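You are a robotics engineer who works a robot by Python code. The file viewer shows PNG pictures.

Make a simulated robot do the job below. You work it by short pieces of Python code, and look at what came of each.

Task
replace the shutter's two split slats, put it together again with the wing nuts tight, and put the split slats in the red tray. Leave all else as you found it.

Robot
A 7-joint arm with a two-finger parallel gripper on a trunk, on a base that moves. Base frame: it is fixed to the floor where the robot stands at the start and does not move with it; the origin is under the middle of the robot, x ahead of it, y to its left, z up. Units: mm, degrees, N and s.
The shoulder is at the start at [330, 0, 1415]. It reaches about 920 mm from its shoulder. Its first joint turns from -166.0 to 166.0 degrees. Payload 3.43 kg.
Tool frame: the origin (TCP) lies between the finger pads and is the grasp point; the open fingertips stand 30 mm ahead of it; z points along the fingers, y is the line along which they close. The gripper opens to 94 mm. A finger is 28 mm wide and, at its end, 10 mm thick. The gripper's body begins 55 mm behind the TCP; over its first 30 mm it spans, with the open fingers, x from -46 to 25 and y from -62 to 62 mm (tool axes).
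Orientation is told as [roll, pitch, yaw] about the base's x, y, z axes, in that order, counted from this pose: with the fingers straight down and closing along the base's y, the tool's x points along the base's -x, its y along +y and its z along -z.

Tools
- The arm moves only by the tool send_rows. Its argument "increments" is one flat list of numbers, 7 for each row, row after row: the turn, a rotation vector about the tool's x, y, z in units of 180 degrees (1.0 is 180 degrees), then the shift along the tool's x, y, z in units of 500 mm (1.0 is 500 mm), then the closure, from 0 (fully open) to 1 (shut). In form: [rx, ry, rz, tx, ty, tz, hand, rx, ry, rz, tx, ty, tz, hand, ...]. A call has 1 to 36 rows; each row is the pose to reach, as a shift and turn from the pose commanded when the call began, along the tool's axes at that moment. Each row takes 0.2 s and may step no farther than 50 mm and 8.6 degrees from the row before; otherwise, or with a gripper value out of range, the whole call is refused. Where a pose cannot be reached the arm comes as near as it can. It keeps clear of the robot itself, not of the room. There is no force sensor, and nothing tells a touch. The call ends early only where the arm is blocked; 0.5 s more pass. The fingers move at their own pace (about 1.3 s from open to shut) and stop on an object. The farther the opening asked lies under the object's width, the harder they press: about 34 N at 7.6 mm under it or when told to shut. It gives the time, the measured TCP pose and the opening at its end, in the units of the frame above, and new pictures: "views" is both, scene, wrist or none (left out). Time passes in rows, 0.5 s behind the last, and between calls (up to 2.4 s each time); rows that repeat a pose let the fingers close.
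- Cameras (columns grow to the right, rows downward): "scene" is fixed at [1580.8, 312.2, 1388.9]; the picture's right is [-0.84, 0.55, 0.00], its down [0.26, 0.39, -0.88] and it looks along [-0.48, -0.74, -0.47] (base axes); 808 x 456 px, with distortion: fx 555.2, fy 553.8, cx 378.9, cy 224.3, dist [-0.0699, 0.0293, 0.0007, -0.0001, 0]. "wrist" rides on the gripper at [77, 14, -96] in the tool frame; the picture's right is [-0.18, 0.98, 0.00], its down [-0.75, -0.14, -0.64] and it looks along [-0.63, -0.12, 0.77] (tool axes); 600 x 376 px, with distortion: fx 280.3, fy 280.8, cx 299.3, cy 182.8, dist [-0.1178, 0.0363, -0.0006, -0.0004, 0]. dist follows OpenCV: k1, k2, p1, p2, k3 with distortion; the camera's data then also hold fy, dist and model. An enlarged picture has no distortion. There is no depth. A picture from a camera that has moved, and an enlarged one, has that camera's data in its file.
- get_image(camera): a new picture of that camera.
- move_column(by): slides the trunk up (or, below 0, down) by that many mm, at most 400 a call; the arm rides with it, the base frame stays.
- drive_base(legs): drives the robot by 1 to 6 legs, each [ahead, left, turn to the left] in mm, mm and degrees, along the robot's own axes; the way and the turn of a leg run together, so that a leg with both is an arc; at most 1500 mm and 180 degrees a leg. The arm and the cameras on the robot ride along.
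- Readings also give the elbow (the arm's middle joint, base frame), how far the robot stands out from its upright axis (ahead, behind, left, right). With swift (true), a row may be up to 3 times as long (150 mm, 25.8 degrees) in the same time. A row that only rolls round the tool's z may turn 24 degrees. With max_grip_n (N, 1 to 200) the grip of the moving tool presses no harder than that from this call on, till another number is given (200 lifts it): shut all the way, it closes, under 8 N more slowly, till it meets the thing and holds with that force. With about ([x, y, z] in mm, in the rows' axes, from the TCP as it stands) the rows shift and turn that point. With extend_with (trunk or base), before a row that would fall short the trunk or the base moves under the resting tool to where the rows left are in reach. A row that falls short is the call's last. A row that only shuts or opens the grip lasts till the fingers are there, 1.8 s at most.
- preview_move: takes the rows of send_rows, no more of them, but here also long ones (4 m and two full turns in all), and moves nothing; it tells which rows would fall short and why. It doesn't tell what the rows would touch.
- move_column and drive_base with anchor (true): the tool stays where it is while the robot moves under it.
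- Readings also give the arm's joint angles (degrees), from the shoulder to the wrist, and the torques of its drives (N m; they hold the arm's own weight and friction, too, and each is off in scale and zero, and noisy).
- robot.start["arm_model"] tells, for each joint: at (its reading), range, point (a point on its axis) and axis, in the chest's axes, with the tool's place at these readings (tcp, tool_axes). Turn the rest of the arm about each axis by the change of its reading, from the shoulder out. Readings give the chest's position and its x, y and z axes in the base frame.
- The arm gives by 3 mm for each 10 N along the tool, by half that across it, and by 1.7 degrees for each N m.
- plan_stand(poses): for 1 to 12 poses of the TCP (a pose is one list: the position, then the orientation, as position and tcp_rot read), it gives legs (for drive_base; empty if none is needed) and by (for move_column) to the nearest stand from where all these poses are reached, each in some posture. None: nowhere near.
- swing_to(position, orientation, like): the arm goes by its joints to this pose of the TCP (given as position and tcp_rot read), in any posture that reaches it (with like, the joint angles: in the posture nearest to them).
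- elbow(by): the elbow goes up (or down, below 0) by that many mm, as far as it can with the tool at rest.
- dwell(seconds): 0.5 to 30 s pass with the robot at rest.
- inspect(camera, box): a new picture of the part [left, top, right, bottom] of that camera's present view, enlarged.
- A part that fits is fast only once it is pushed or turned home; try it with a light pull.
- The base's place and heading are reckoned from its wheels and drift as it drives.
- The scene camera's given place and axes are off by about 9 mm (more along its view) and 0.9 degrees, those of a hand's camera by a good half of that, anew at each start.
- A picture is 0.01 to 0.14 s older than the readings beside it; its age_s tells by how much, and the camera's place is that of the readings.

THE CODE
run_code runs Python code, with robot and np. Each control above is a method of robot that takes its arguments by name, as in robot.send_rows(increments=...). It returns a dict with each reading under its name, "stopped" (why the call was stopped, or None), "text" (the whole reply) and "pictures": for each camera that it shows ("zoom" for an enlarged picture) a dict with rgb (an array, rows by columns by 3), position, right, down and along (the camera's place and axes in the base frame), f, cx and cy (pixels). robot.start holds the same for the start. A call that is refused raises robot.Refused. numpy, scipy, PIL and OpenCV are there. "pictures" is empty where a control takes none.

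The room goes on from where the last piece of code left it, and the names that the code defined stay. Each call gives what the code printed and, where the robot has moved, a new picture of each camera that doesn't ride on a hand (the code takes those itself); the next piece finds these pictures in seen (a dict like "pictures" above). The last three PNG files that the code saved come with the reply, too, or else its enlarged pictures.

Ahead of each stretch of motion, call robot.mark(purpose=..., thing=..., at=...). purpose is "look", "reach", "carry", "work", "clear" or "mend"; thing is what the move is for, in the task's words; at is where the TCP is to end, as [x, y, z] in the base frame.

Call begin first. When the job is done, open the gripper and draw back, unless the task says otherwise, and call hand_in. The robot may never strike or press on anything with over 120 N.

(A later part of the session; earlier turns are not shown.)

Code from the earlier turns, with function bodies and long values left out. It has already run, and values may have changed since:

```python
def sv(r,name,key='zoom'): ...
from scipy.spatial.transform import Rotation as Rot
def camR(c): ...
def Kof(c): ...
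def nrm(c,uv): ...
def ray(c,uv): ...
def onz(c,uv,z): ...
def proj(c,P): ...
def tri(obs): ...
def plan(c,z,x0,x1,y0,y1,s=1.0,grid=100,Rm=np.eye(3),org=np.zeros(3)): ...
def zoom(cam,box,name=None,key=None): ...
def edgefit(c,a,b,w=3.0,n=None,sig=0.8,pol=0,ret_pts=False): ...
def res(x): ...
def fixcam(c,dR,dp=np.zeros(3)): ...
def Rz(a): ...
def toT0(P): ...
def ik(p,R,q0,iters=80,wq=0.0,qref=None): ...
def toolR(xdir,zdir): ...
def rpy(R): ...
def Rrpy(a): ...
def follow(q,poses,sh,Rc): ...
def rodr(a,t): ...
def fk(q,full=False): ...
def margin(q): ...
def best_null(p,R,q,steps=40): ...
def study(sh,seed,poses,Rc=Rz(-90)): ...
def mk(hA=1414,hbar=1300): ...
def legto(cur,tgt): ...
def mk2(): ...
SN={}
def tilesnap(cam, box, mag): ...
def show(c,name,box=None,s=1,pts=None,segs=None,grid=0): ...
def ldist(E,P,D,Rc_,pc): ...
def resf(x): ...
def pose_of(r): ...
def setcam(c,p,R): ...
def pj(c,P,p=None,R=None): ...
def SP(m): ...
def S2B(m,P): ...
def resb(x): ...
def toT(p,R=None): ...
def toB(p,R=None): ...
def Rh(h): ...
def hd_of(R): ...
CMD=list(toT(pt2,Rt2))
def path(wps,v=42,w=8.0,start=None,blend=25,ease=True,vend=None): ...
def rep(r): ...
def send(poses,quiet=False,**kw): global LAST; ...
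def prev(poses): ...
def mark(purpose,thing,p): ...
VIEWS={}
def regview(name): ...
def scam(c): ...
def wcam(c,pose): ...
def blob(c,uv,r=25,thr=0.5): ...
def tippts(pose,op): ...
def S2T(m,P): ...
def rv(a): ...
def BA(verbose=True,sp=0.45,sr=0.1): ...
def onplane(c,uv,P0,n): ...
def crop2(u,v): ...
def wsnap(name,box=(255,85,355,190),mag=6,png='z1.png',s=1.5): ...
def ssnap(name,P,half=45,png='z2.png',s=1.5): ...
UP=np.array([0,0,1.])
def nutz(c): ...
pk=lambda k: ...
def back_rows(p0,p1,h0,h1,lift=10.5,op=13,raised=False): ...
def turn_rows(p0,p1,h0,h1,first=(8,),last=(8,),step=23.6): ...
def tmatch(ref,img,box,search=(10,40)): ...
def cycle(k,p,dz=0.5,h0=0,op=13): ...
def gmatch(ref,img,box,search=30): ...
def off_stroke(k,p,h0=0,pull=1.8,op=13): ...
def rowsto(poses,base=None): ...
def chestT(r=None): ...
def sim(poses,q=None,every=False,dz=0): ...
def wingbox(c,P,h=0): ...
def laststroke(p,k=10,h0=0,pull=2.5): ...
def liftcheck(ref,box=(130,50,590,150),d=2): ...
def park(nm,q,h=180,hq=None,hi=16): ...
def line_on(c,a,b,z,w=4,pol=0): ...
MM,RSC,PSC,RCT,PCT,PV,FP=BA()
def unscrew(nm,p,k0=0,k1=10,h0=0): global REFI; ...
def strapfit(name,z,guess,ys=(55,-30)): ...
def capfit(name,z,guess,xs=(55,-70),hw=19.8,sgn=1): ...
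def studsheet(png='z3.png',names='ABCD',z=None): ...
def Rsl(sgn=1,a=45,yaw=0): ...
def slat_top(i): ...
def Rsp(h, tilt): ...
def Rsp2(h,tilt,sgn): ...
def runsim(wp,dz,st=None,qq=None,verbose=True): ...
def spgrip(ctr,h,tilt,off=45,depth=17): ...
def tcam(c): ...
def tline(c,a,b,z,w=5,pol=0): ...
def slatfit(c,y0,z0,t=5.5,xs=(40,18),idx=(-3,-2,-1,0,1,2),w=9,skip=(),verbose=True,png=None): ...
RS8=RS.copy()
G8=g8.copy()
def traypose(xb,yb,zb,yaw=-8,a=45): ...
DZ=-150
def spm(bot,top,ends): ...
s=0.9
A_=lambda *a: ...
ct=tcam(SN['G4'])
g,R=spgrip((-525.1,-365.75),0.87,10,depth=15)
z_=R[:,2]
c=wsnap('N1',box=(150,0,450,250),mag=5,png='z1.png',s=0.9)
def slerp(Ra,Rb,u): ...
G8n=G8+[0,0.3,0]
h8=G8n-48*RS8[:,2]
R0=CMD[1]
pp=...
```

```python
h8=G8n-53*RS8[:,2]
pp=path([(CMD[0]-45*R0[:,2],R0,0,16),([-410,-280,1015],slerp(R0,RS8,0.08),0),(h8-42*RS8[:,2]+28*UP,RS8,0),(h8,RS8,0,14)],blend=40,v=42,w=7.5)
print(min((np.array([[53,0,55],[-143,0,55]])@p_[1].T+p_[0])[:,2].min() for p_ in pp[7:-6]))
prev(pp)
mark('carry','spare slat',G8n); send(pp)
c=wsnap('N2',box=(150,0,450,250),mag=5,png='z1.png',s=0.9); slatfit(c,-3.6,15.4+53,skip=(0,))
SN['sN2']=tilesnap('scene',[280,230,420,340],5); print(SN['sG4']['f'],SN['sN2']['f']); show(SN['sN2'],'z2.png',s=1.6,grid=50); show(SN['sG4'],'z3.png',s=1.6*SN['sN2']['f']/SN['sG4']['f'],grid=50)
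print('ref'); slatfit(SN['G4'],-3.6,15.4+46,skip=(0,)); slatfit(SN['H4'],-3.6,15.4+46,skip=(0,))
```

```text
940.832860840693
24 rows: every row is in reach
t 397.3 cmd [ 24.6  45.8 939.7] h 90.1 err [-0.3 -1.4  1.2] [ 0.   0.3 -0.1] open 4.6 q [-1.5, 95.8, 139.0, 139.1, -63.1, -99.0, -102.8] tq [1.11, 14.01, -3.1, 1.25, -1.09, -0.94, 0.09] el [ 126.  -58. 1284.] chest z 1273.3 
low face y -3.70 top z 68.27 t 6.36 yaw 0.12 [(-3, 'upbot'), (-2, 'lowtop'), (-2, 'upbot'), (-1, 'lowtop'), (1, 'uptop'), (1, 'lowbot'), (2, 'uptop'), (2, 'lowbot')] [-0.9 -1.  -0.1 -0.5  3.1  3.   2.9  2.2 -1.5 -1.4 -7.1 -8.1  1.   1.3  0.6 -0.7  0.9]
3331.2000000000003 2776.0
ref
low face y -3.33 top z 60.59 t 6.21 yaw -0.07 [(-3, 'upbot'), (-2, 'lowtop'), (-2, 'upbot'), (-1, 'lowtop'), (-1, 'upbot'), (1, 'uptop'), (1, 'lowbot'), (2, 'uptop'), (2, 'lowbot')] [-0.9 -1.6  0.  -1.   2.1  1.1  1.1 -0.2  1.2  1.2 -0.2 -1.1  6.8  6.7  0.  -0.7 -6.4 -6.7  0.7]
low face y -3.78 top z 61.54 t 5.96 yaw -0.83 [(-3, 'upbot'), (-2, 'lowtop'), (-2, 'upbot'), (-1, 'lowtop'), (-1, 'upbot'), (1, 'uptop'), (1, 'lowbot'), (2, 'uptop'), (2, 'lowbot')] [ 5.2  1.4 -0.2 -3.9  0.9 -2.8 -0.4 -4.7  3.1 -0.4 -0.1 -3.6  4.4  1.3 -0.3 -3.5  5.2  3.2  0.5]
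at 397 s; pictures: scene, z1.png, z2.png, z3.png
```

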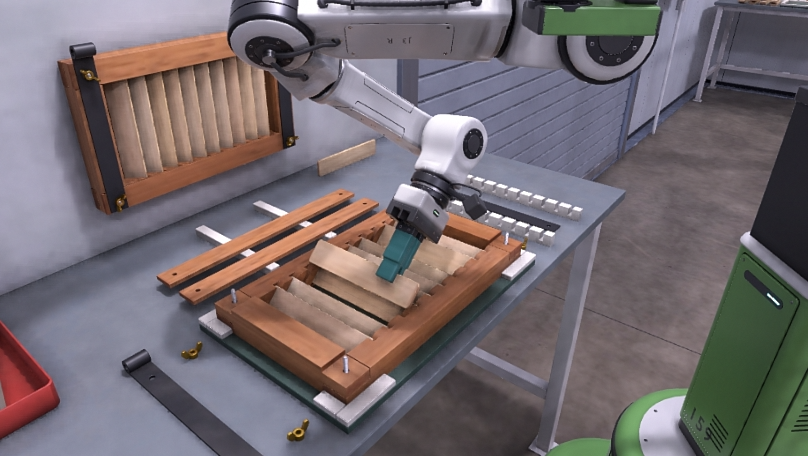

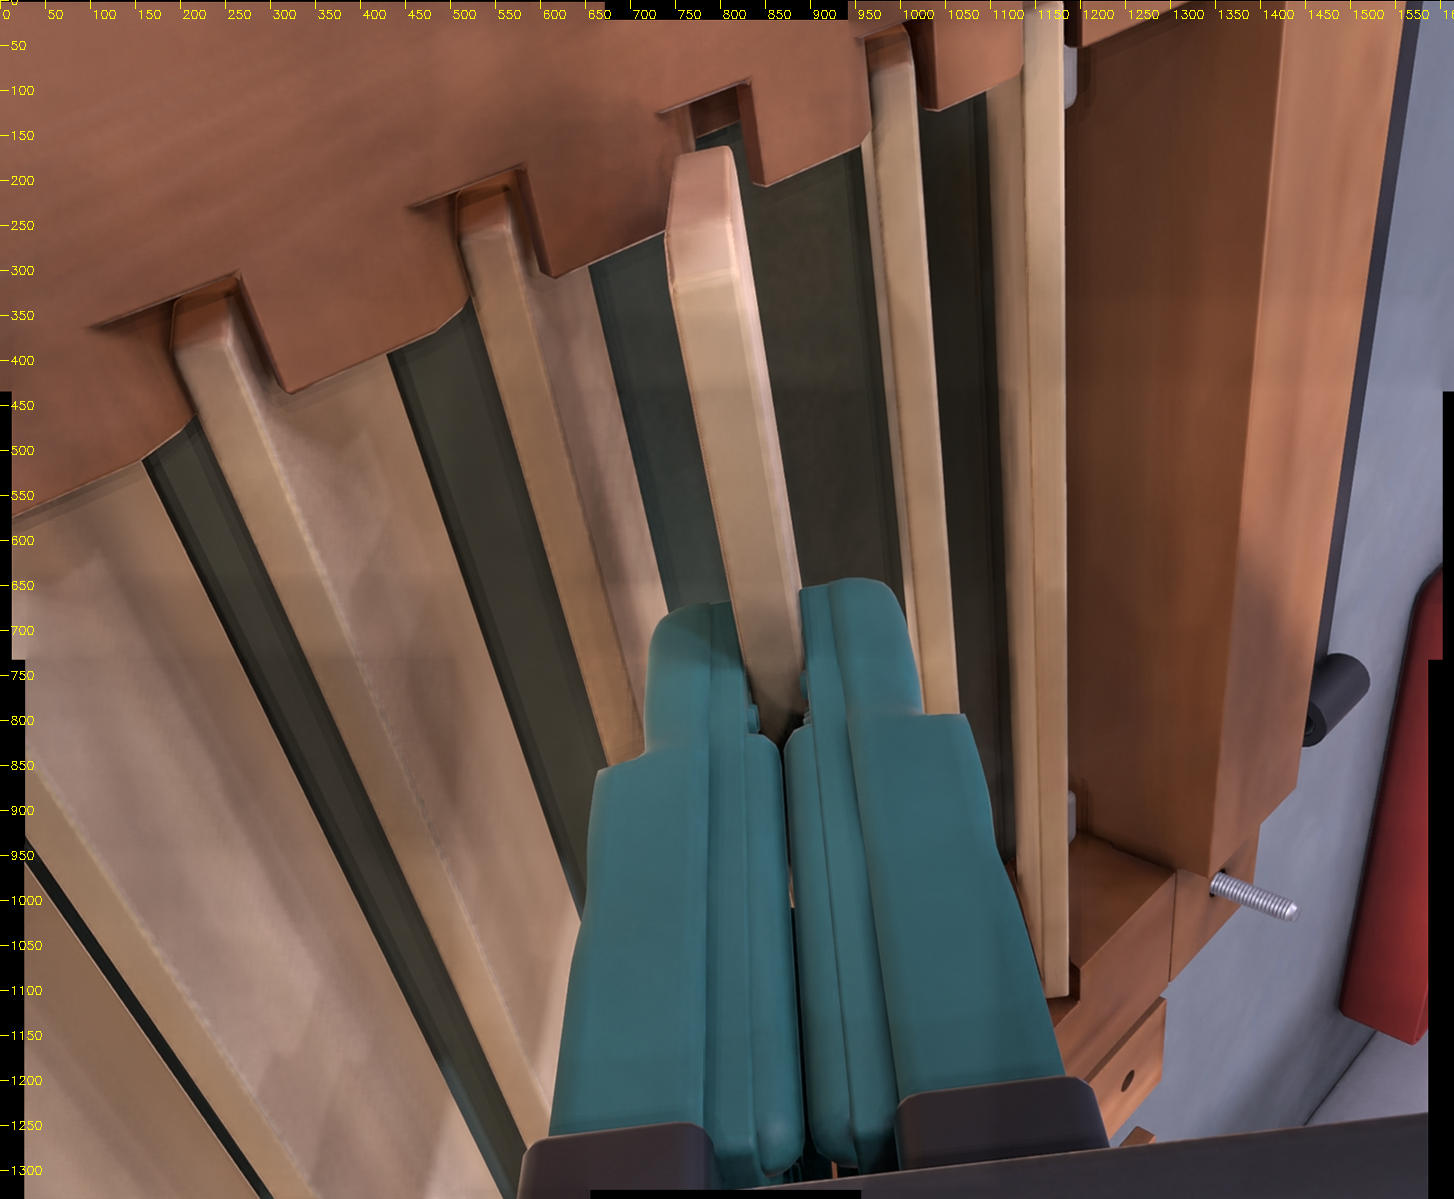

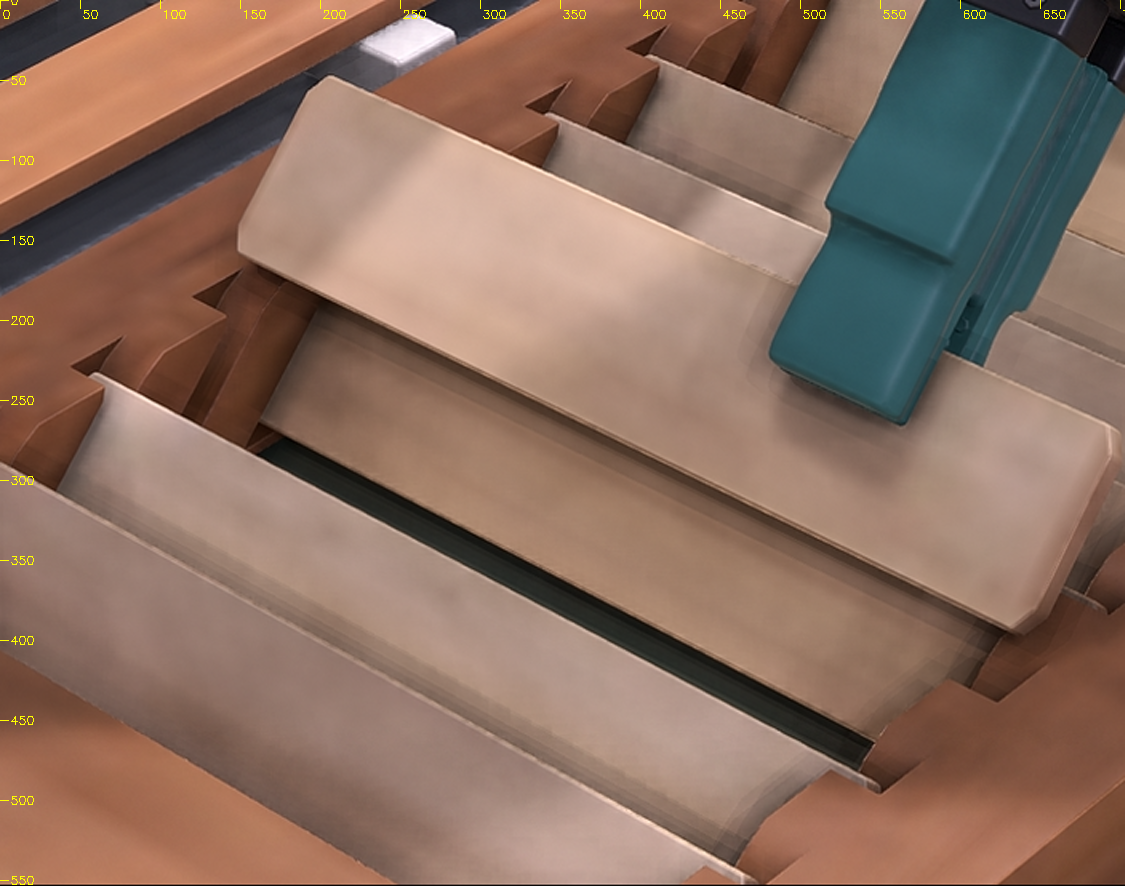

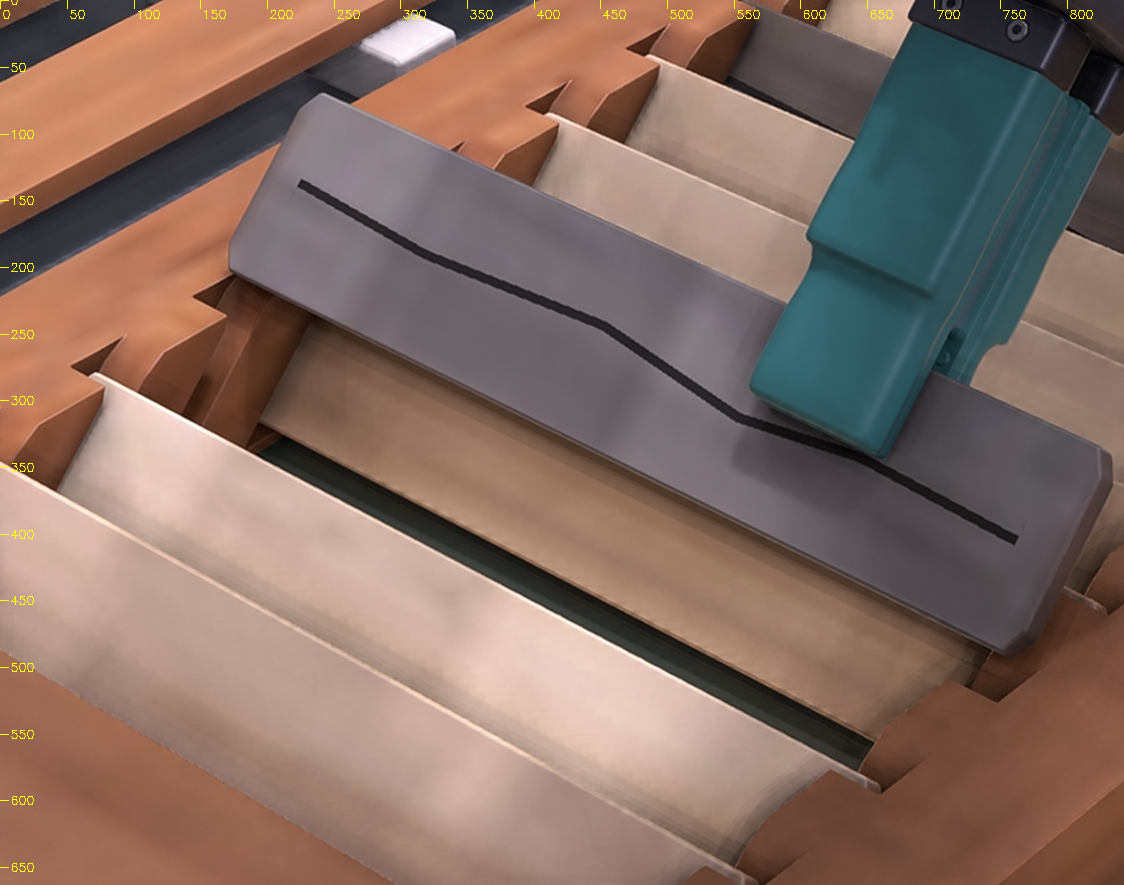

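```python
cs=scam(SN['sN2']); cr=scam(SN['sG4'])
def inslat(c,uv,p): 
    P=onplane(c,uv,p+2.9*RS8[:,1],RS8[:,1]); return ((P-p)@RS8).round(1)
print('now',inslat(cs,np.array([[238,249],[238,233],[330,77],[1012,629],[1106,427]])/1.6,h8).tolist())
print('ref',inslat(cr,np.array([[230,269],[230,243],[322,95],[1001,651],[1097,448]])/(1.6*2776/3331.2),G8-46*RS8[:,2]).tolist())
for nm,d in (('N2',53),('G4',46)):
    ct=tcam(SN[nm]); p=G8-d*RS8[:,2]
    # plane of the stile top in the tool frame
    P0=RS8.T@(np.array([p[0],p[1],896.7])-p); n=RS8.T@UP
    uv={'N2':[[656,113],[748,78],[766,186]],'G4':[[652,118],[746,87],[765,194]]}[nm]
    print(nm,onplane(ct,np.array(uv)/0.9,P0,n).round(2).tolist())
show(SN['N2'],'z1.png',box=(690,60,900,340),s=3.5,grid=20);show(SN['G4'],'z2.png',box=(690,60,900,340),s=3.5,grid=20)
```

```text
now [[-141.8, 2.9, 54.1], [-143.7, 2.9, 51.2], [-141.4, 2.9, 15.6], [50.2, 2.9, 54.0], [49.3, 2.9, 15.4]]
ref [[-140.9, 2.9, 51.3], [-144.0, 2.9, 46.7], [-140.8, 2.9, 12.5], [50.5, 2.9, 51.2], [49.8, 2.9, 12.4]]
N2 [[55.69, -4.16, 56.34], [55.65, 5.63, 66.13], [44.95, 5.87, 66.42]]
G4 [[56.35, -4.14, 49.36], [55.9, 5.34, 58.84], [45.65, 5.67, 59.22]]
at 397 s; pictures: z1.png, z2.png
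```

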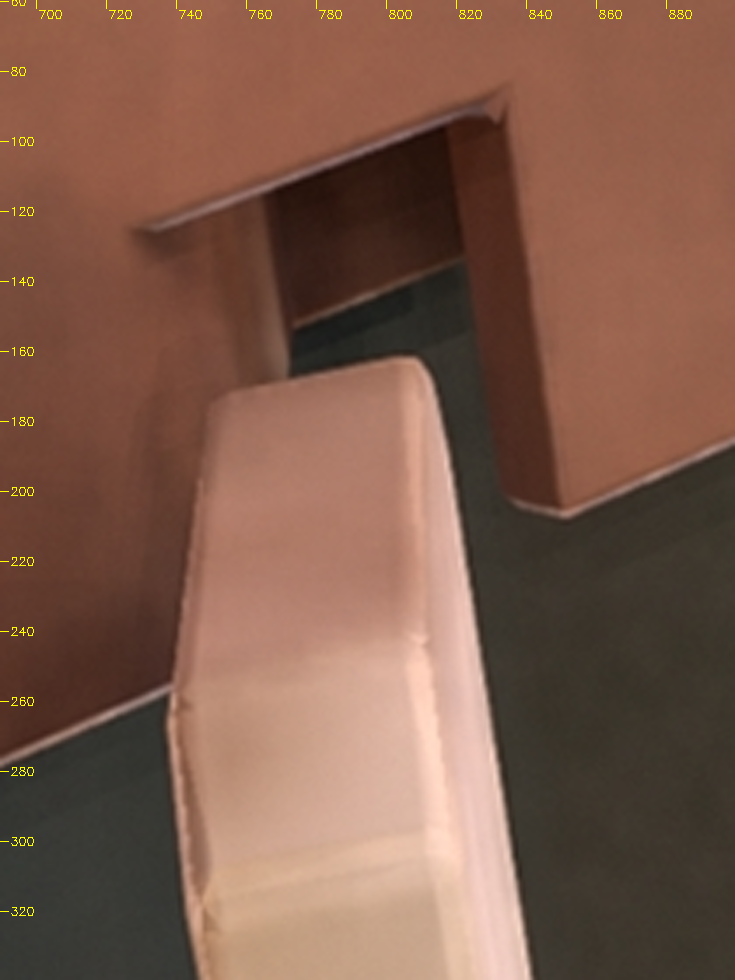

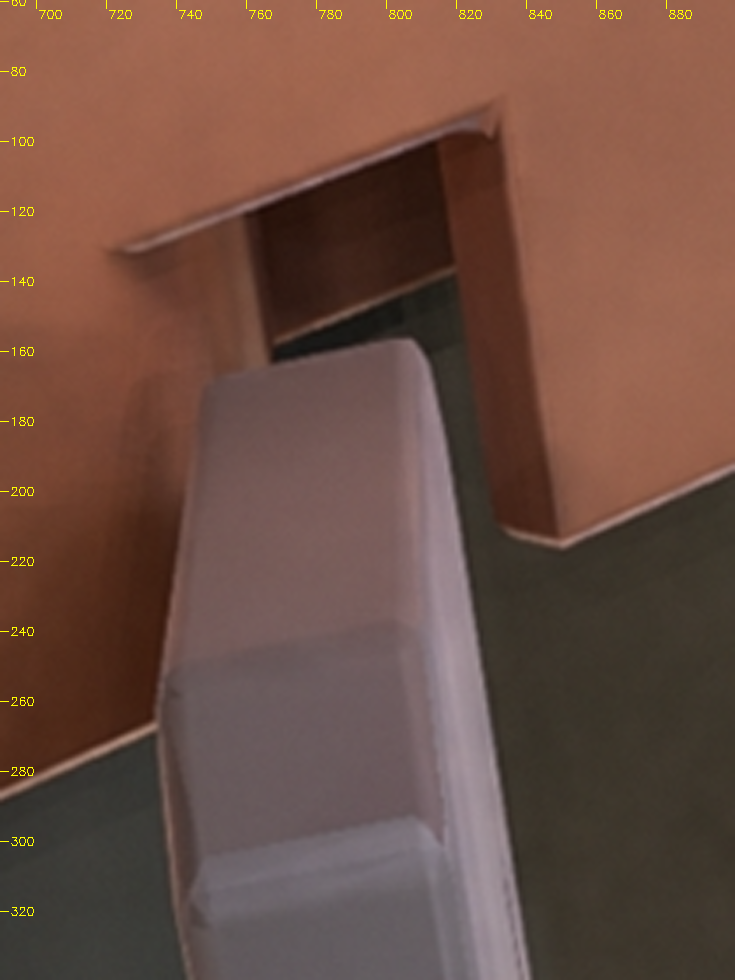

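```python
G8n=G8+[0,0.7,0]-0.2*RS8[:,1]
mark('work','new slat',G8n-1.5*RS8[:,2])
send([(G8n-d*RS8[:,2],RS8,0) for d in (50,46.5,43,39,35,30)])
c=wsnap('N3',box=(150,0,450,250),mag=5,png='z1.png',s=0.9)
SN['sN3']=tilesnap('scene',[280,230,420,340],5); show(SN['sN3'],'z2.png',s=1.6,grid=50)
```

```text
t 398.8 cmd [ 40.8  46.2 923.3] h 90.1 err [ 0.3 -1.2  3. ] [ 0.1  0.1 -0.1] open 4.6 q [-3.2, 95.2, 141.8, 137.4, -59.6, -97.3, -100.9] tq [0.14, 14.78, -3.37, 1.3, -0.45, -0.73, 0.07] el [ 134.  -48. 1277.] chest z 1273.3
at 399 s; pictures: scene, z1.png, z2.png
```

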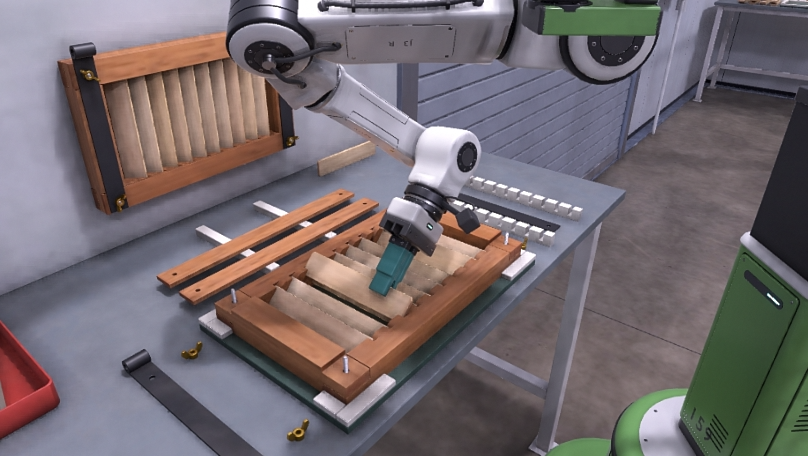

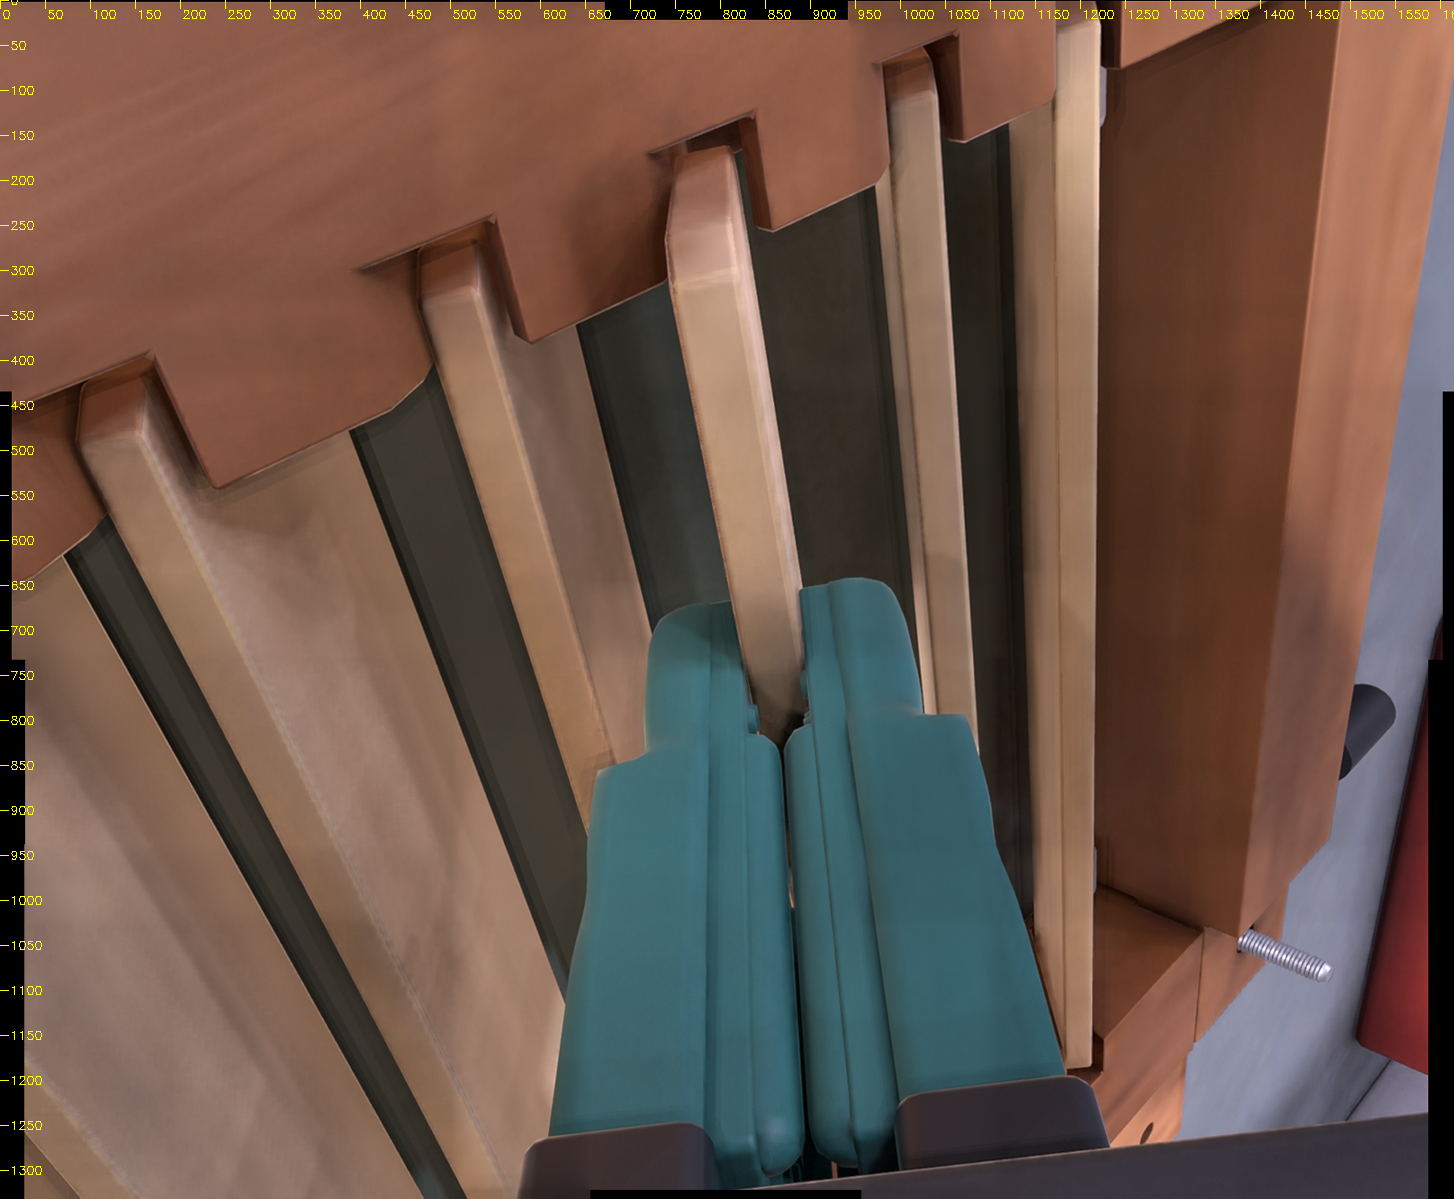

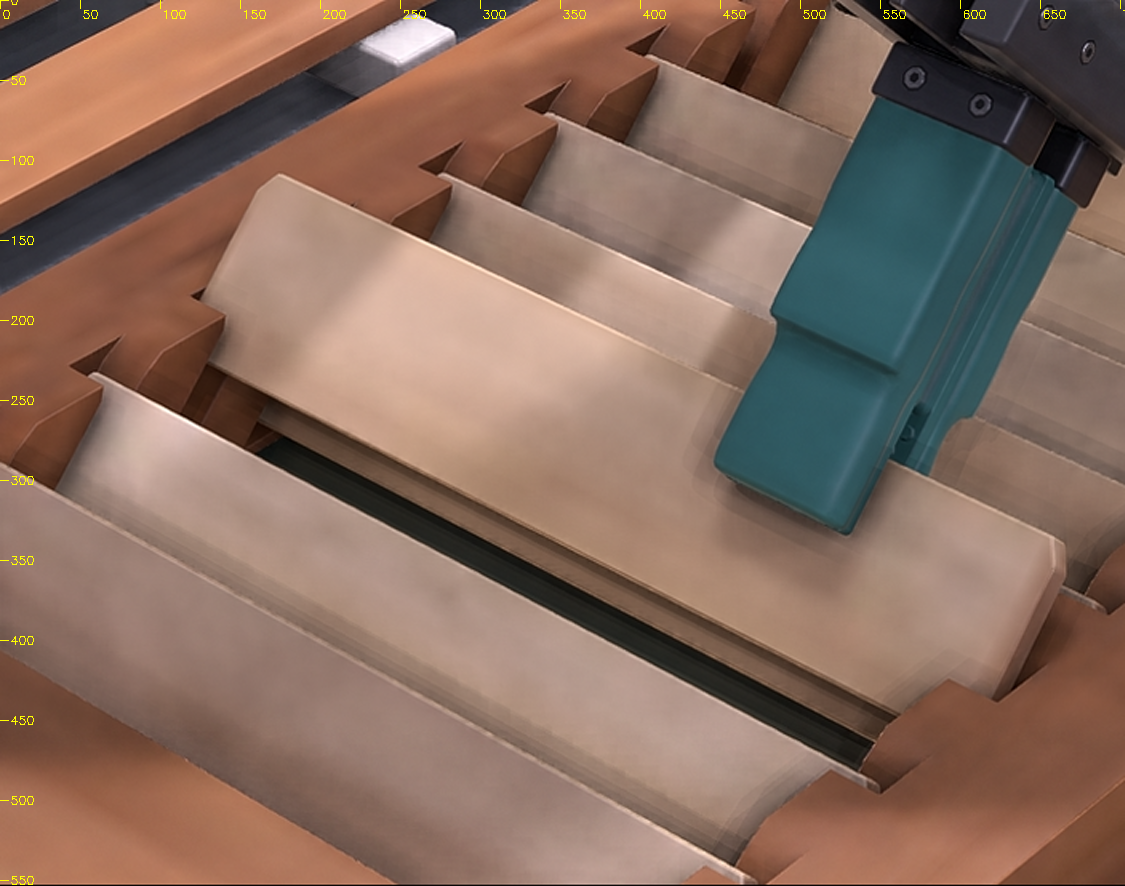

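```python
mark('work','new slat',G8n-1*RS8[:,2])
send([(G8n-d*RS8[:,2],RS8,0) for d in (24,17,11,6,3,1)])
c=wsnap('N4',box=(150,0,450,250),mag=5,png='z1.png',s=0.9); slatfit(c,-3.6,16.4,skip=(0,)); slatfit(SN['G3'],-3.6,15.4,skip=(0,))
SN['sN4']=tilesnap('scene',[280,230,420,340],5); show(SN['sN4'],'z2.png',s=1.6,grid=50)
show(SN['sG3'],'z3.png',s=1.6*2776/SN['sG3']['f'],grid=50)
```

```text
t 400.2 cmd [ 61.3  46.2 902.8] h 90.1 err [-3.1 -1.4  2.8] [ 0.2 -0.  -0.1] open 4.6 q [-4.5, 94.3, 145.8, 134.7, -55.4, -94.6, -99.5] tq [-0.92, 12.56, -1.53, 0.42, -0.11, 0.08, 0.03] el [ 145.  -42. 1273.] chest z 1275.9 
low face y -3.81 top z 14.41 t 6.22 yaw -0.48 [(1, 'uptop'), (1, 'lowbot'), (2, 'uptop'), (2, 'lowbot')] [-0.1 -1.6  2.7  0.5  0.9  0.5 -0.9 -3.1  0.7]
low face y -2.65 top z 14.16 t 5.70 yaw -1.06 [(-2, 'upbot'), (-1, 'lowtop'), (-1, 'upbot'), (1, 'uptop'), (1, 'lowbot'), (2, 'uptop')] [ 1.3 -3.3 -0.1 -5.7  3.   0.7  0.4 -2.3  2.   0.9  0.  -2.9  0.2]
at 400 s; pictures: scene, z1.png, z2.png, z3.png
```

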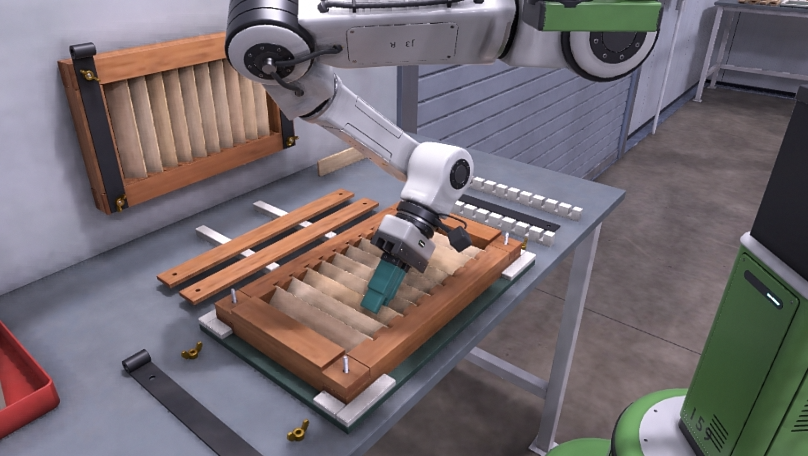

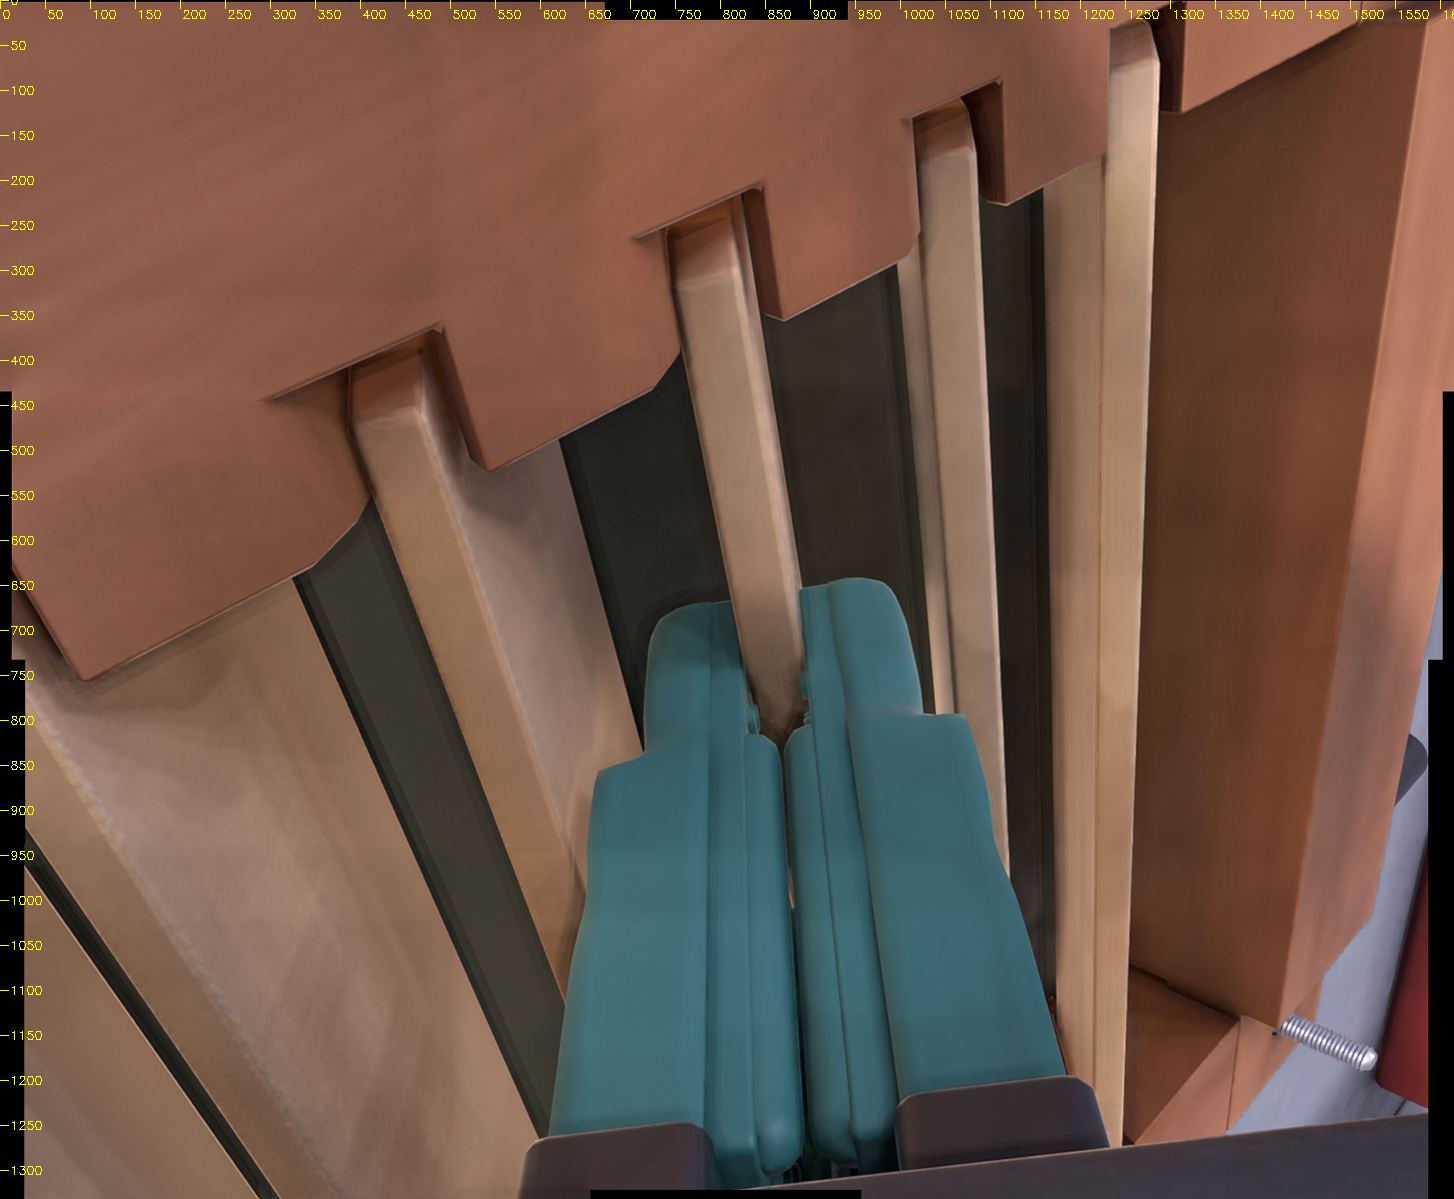

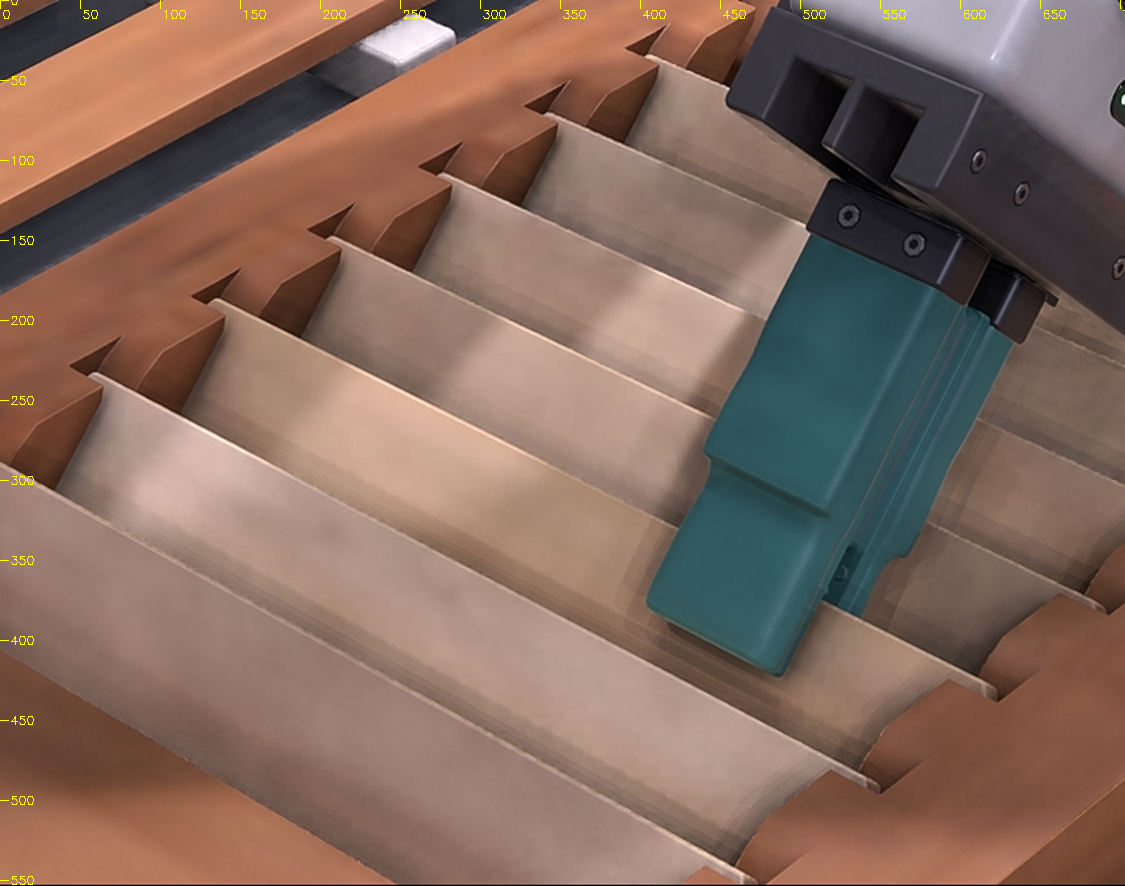

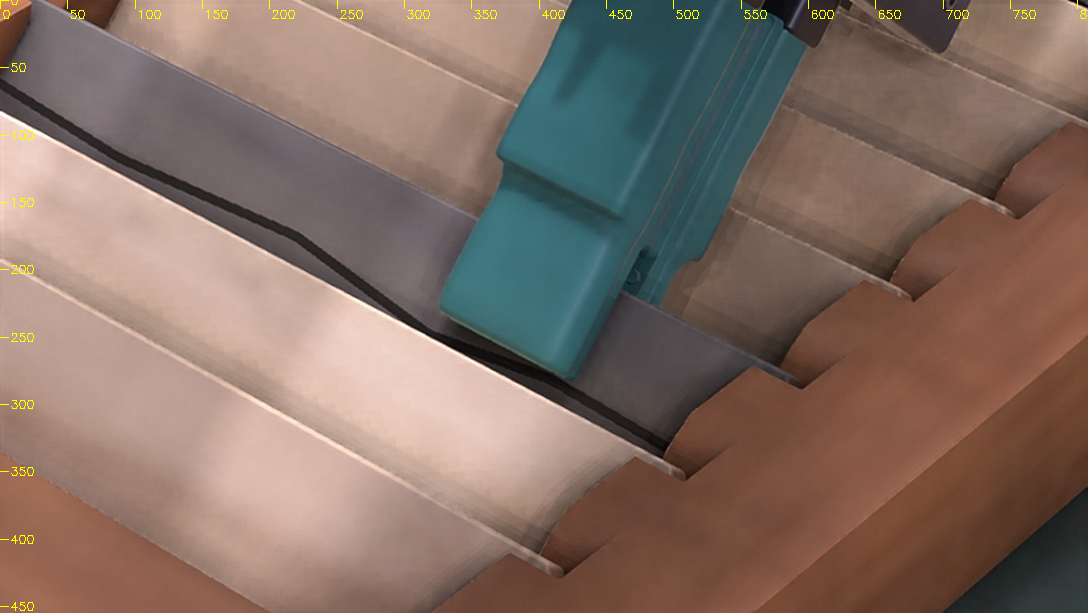

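```python
g,R=spgrip((-363.3,-411.05),-1.85,18,off=42,depth=16)
hov=g-38*R[:,2]
p0=G8n-3*RS8[:,2]
pre=[(p0,RS8,8.5),(p0-5*RS8[:,2],RS8,8.5),(p0-14*RS8[:,2],RS8,8.5)]
pp=path([(p0-50*RS8[:,2],RS8,8.5,22),([-150,-130,1000],slerp(RS8,R,0.5),24),(hov-40*R[:,2],R,38),(hov,R,38,18)],start=pre[-1],blend=40,v=42,w=7.8,ease=True)
camc=np.array([[x,y,z] for x in (55,112) for y in (-12,42) for z in (-130,-75)])
for (q,ok,el),p_ in list(zip(sim(pre+pp+[(g,R,38)],dz=DZ),pre+pp+[(g,R,38)]))[2:]:
    C_=camc@p_[1].T+p_[0]; print(p_[0].round(0),q.round(0),ok,el.round(0),'cam xmax',C_[:,0].max().round(0),'ymin',C_[:,1].min().round(0))
prev(pre+pp+[(g,R,38)])
cw=scam(tilesnap('scene',[240,0,375,160],4)); show(cw,'z1.png',s=1.6,grid=50,pts=pj(cw,[[-218,-474.5,941],[-218,-427,941],[-218,-427,1207],[-190,-413,965]]))
```

```text
[ 50.  46. 914.] [  -4.   96.  143.  137.  -58.  -96. -100.] True [ 140.  -44. 1275.] cam xmax 27.0 ymin 101.0
[ 42.  46. 922.] [  -3.   96.  142.  138.  -60.  -97. -101.] True [ 136.  -48. 1277.] cam xmax 18.0 ymin 101.0
[ 26.  43. 936.] [  -2.   97.  139.  139.  -64.  -99. -102.] True [ 126.  -56. 1280.] cam xmax 2.0 ymin 98.0
[  2.  24. 947.] [  2.  98. 135. 139. -66. -99. -98.] True [ 107.  -70. 1291.] cam xmax -8.0 ymin 79.0
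[-25.  -3. 957.] [  5. 100. 131. 138. -68. -97. -91.] True [  86.  -83. 1307.] cam xmax -19.0 ymin 51.0
[-52. -31. 966.] [  8. 102. 128. 136. -69. -95. -84.] True [  68.  -91. 1323.] cam xmax -31.0 ymin 21.0
[-79. -58. 975.] [ 10. 105. 125. 134. -71. -93. -75.] True [  54.  -95. 1339.] cam xmax -43.0 ymin -10.0
[-106.  -85.  985.] [ 12. 107. 122. 131. -72. -90. -66.] True [  42.  -98. 1353.] cam xmax -55.0 ymin -41.0
[-133. -113.  994.] [ 13. 108. 119. 128. -73. -87. -57.] True [  33.  -99. 1364.] cam xmax -69.0 ymin -74.0
[-158. -143.  997.] [ 14. 109. 117. 123. -73. -83. -47.] True [  26. -100. 1368.] cam xmax -83.0 ymin -110.0
[-181. -174.  995.] [ 15. 108. 116. 118. -73. -80. -38.] True [  19. -104. 1364.] cam xmax -97.0 ymin -148.0
[-204. -207.  992.] [ 17. 107. 116. 111. -74. -76. -28.] True [  11. -109. 1357.] cam xmax -112.0 ymin -187.0
[-227. -239.  989.] [ 18. 105. 115. 105. -75. -72. -17.] True [   3. -114. 1348.] cam xmax -128.0 ymin -226.0
[-249. -271.  985.] [ 20. 103. 115.  97. -76. -69.  -6.] True [  -7. -120. 1335.] cam xmax -145.0 ymin -266.0
[-272. -304.  982.] [ 22. 101. 114.  89. -79. -66.   5.] True [ -19. -126. 1320.] cam xmax -164.0 ymin -306.0
[-295. -336.  979.] [ 25.  98. 113.  80. -82. -63.  18.] True [ -34. -132. 1302.] cam xmax -184.0 ymin -346.0
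[-313. -363.  973.] [ 27.  95. 111.  72. -85. -61.  31.] True [ -48. -136. 1282.] cam xmax -200.0 ymin -382.0
[-320. -376.  961.] [ 29.  93. 111.  67. -86. -61.  34.] True [ -61. -139. 1269.] cam xmax -206.0 ymin -397.0
[-320. -382.  944.] [ 30.  91. 112.  64. -85. -60.  35.] True [ -66. -139. 1257.] cam xmax -207.0 ymin -402.0
[-320. -384.  937.] [ 30.  90. 112.  63. -85. -59.  36.] True [ -69. -139. 1252.] cam xmax -207.0 ymin -404.0
[-321. -396.  901.] [ 32.  86. 113.  56. -85. -57.  39.] True [ -83. -139. 1224.] cam xmax -207.0 ymin -416.0
23 rows: every row is in reach
at 400 s; pictures: scene, z1.png
```

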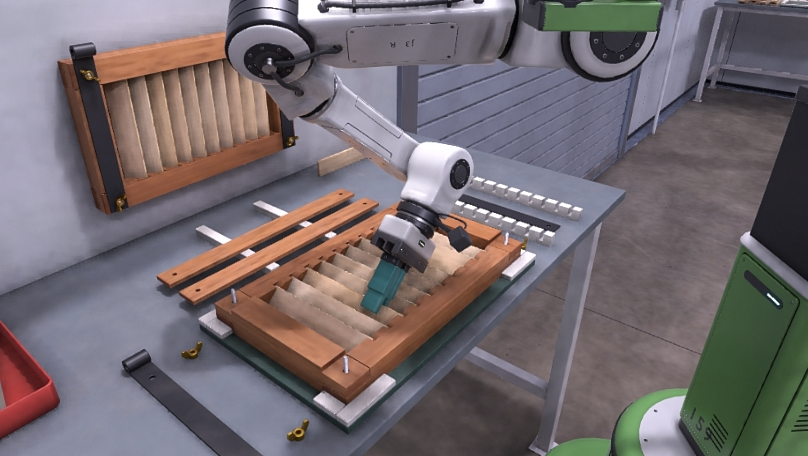

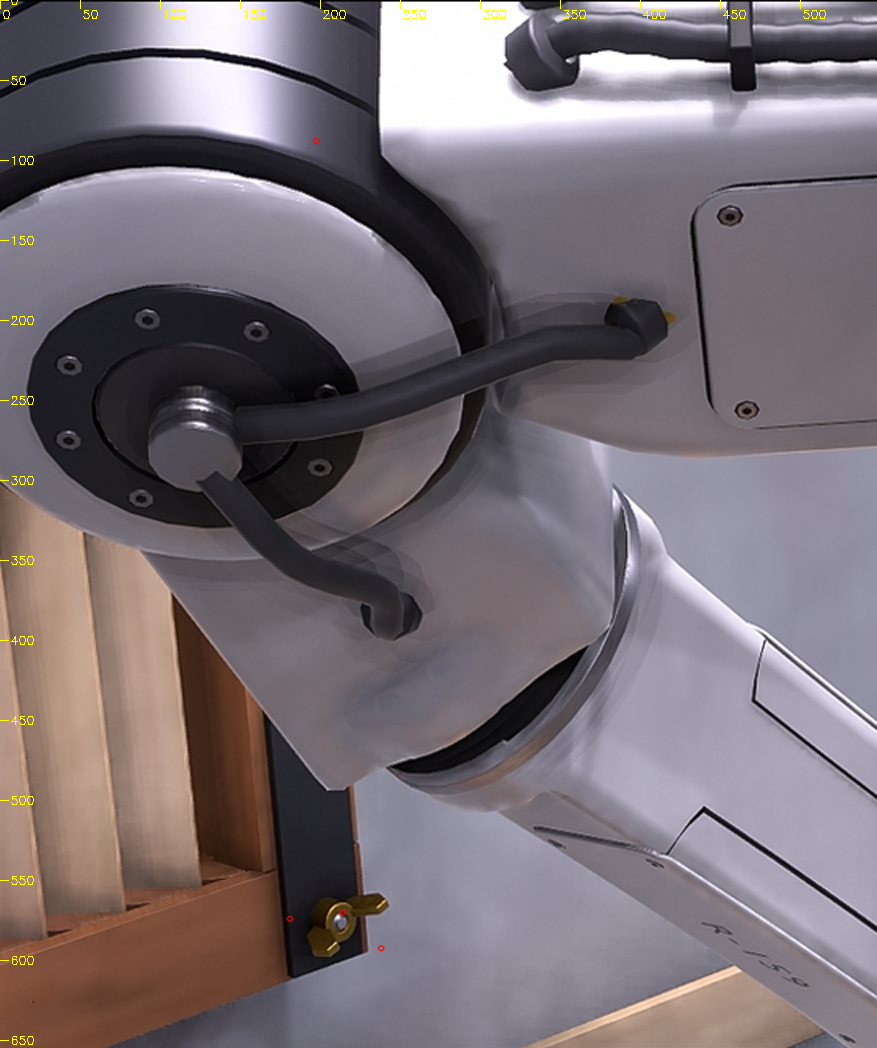

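```python
rt,dn_,al=RCT[:,0],RCT[:,1],RCT[:,2]
cube=np.array([PCT+rt*a+dn_*b+al*d for a in (-21,21) for b in (-21,21) for d in (0,-25)])
c1=scam(SN['sN1']); g1,R1=spgrip((-525.1,-365.75),0.87,10,depth=15)
show(c1,'z1.png',s=2,box=(150,0,600,250),pts=pj(c1,cube@R1.T+g1))
S_=np.array([PCT+rt*a+dn_*b+al*d for a in np.linspace(-21,21,8) for b in np.linspace(-21,21,8) for d in np.linspace(0,-25,5)])
def dbox(P,lo,hi): return np.linalg.norm(np.maximum(0,np.maximum(np.array(lo)-P,P-np.array(hi))),axis=1).min()
print('wing tips',[onplane(cw,np.array([[388,903],[312,945]])/1.6,[0,y,0],[0,1,0]).round(0).tolist() for y in (-410,-415)])
print('corner',onplane(cw,np.array([[366,952],[290,975]])/1.6,[0,-427,0],[0,1,0]).round(0).tolist(),onplane(cw,np.array([[366,952],[290,975]])/1.6,[0,-432,0],[0,1,0]).round(0).tolist())
for tilt,off in ((14,45),(18,42),(18,38),(20,38)):
    g,R=spgrip((-363.3,-411.05),-1.85,tilt,off=off,depth=16); P=S_@R.T+g
    print(tilt,off,P.min(0).round(0),P.max(0).round(0),'frame',dbox(P,[-220,-475,941],[235,-424,1207]).round(1),'nut',dbox(P,[-214,-430,945],[-170,-405,985]).round(1))
```

```text
wing tips [[[-208.0, -410.0, 964.0], [-173.0, -410.0, 959.0]], [[-213.0, -415.0, 961.0], [-177.0, -415.0, 956.0]]]
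corner [[-211.0, -427.0, 941.0], [-177.0, -427.0, 943.0]] [[-216.0, -432.0, 939.0], [-181.0, -432.0, 941.0]]
14 45 [-260. -412.  978.] [-204. -358. 1032.] frame 12.6 nut 10.7
18 42 [-263. -402.  974.] [-207. -346. 1030.] frame 23.2 nut 15.7
18 38 [-267. -402.  974.] [-211. -346. 1030.] frame 24.0 nut 18.4
20 38 [-266. -397.  973.] [-211. -340. 1029.] frame 29.1 nut 19.7
at 400 s; pictures: z1.png
```

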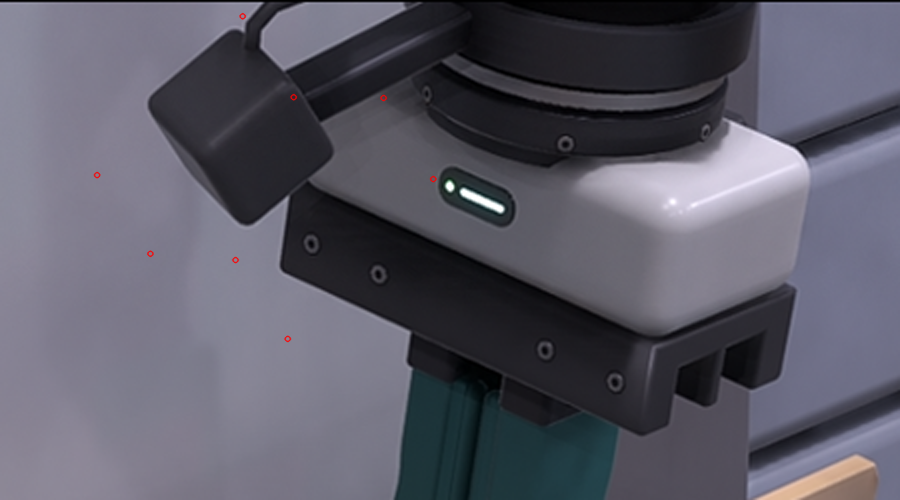

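```python
g,R=spgrip((-363.3,-411.05),-1.85,16,off=44,depth=16)
hov=g-38*R[:,2]
pp=path([(p0-50*RS8[:,2],RS8,8.5,22),([-150,-130,1000],slerp(RS8,R,0.5),24),(hov-40*R[:,2],R,38),(hov,R,38,18)],start=pre[-1],blend=40,v=42,w=7.8,ease=True)
mark('clear','new slat',pp[1][0]); send(pre+pp[:2])
mark('reach','spare slat',g); send(pp[2:])
c=wsnap('M0',box=(170,0,430,250),mag=5,png='z1.png',s=0.9)
SN['sM0']=tilesnap('scene',[270,80,405,190],6); show(SN['sM0'],'z2.png',s=1.5,grid=50)
SN['sM0b']=tilesnap('scene',[270,200,500,350],5); show(SN['sM0b'],'z3.png',s=1.2,grid=50)
```

```text
t 401.7 cmd [ 25.4  42.5 936.3] h 90.1 err [-0.9 -0.8  2.4] [ 0.1 -0.  -0.1] open 7.4 q [-1.7, 94.8, 139.2, 137.8, -62.4, -99.4, -101.9] tq [0.43, 14.5, -2.31, 1.41, -0.86, -0.77, 0.15] el [ 127.  -56. 1280.] chest z 1275.8 
t 405.6 cmd [-318.5 -387.1  938. ] h -1.9 err [-0.8 -1.4  0.6] [-0.  -0.1  0.2] open 38.0 q [30.9, 87.5, 110.4, 59.0, -85.5, -60.6, 39.3] tq [0.33, 23.45, -6.47, -2.72, -0.53, 0.2, 0.02] el [ -73. -142. 1251.] chest z 1278.5
at 406 s; pictures: scene, z1.png, z2.png, z3.png
```

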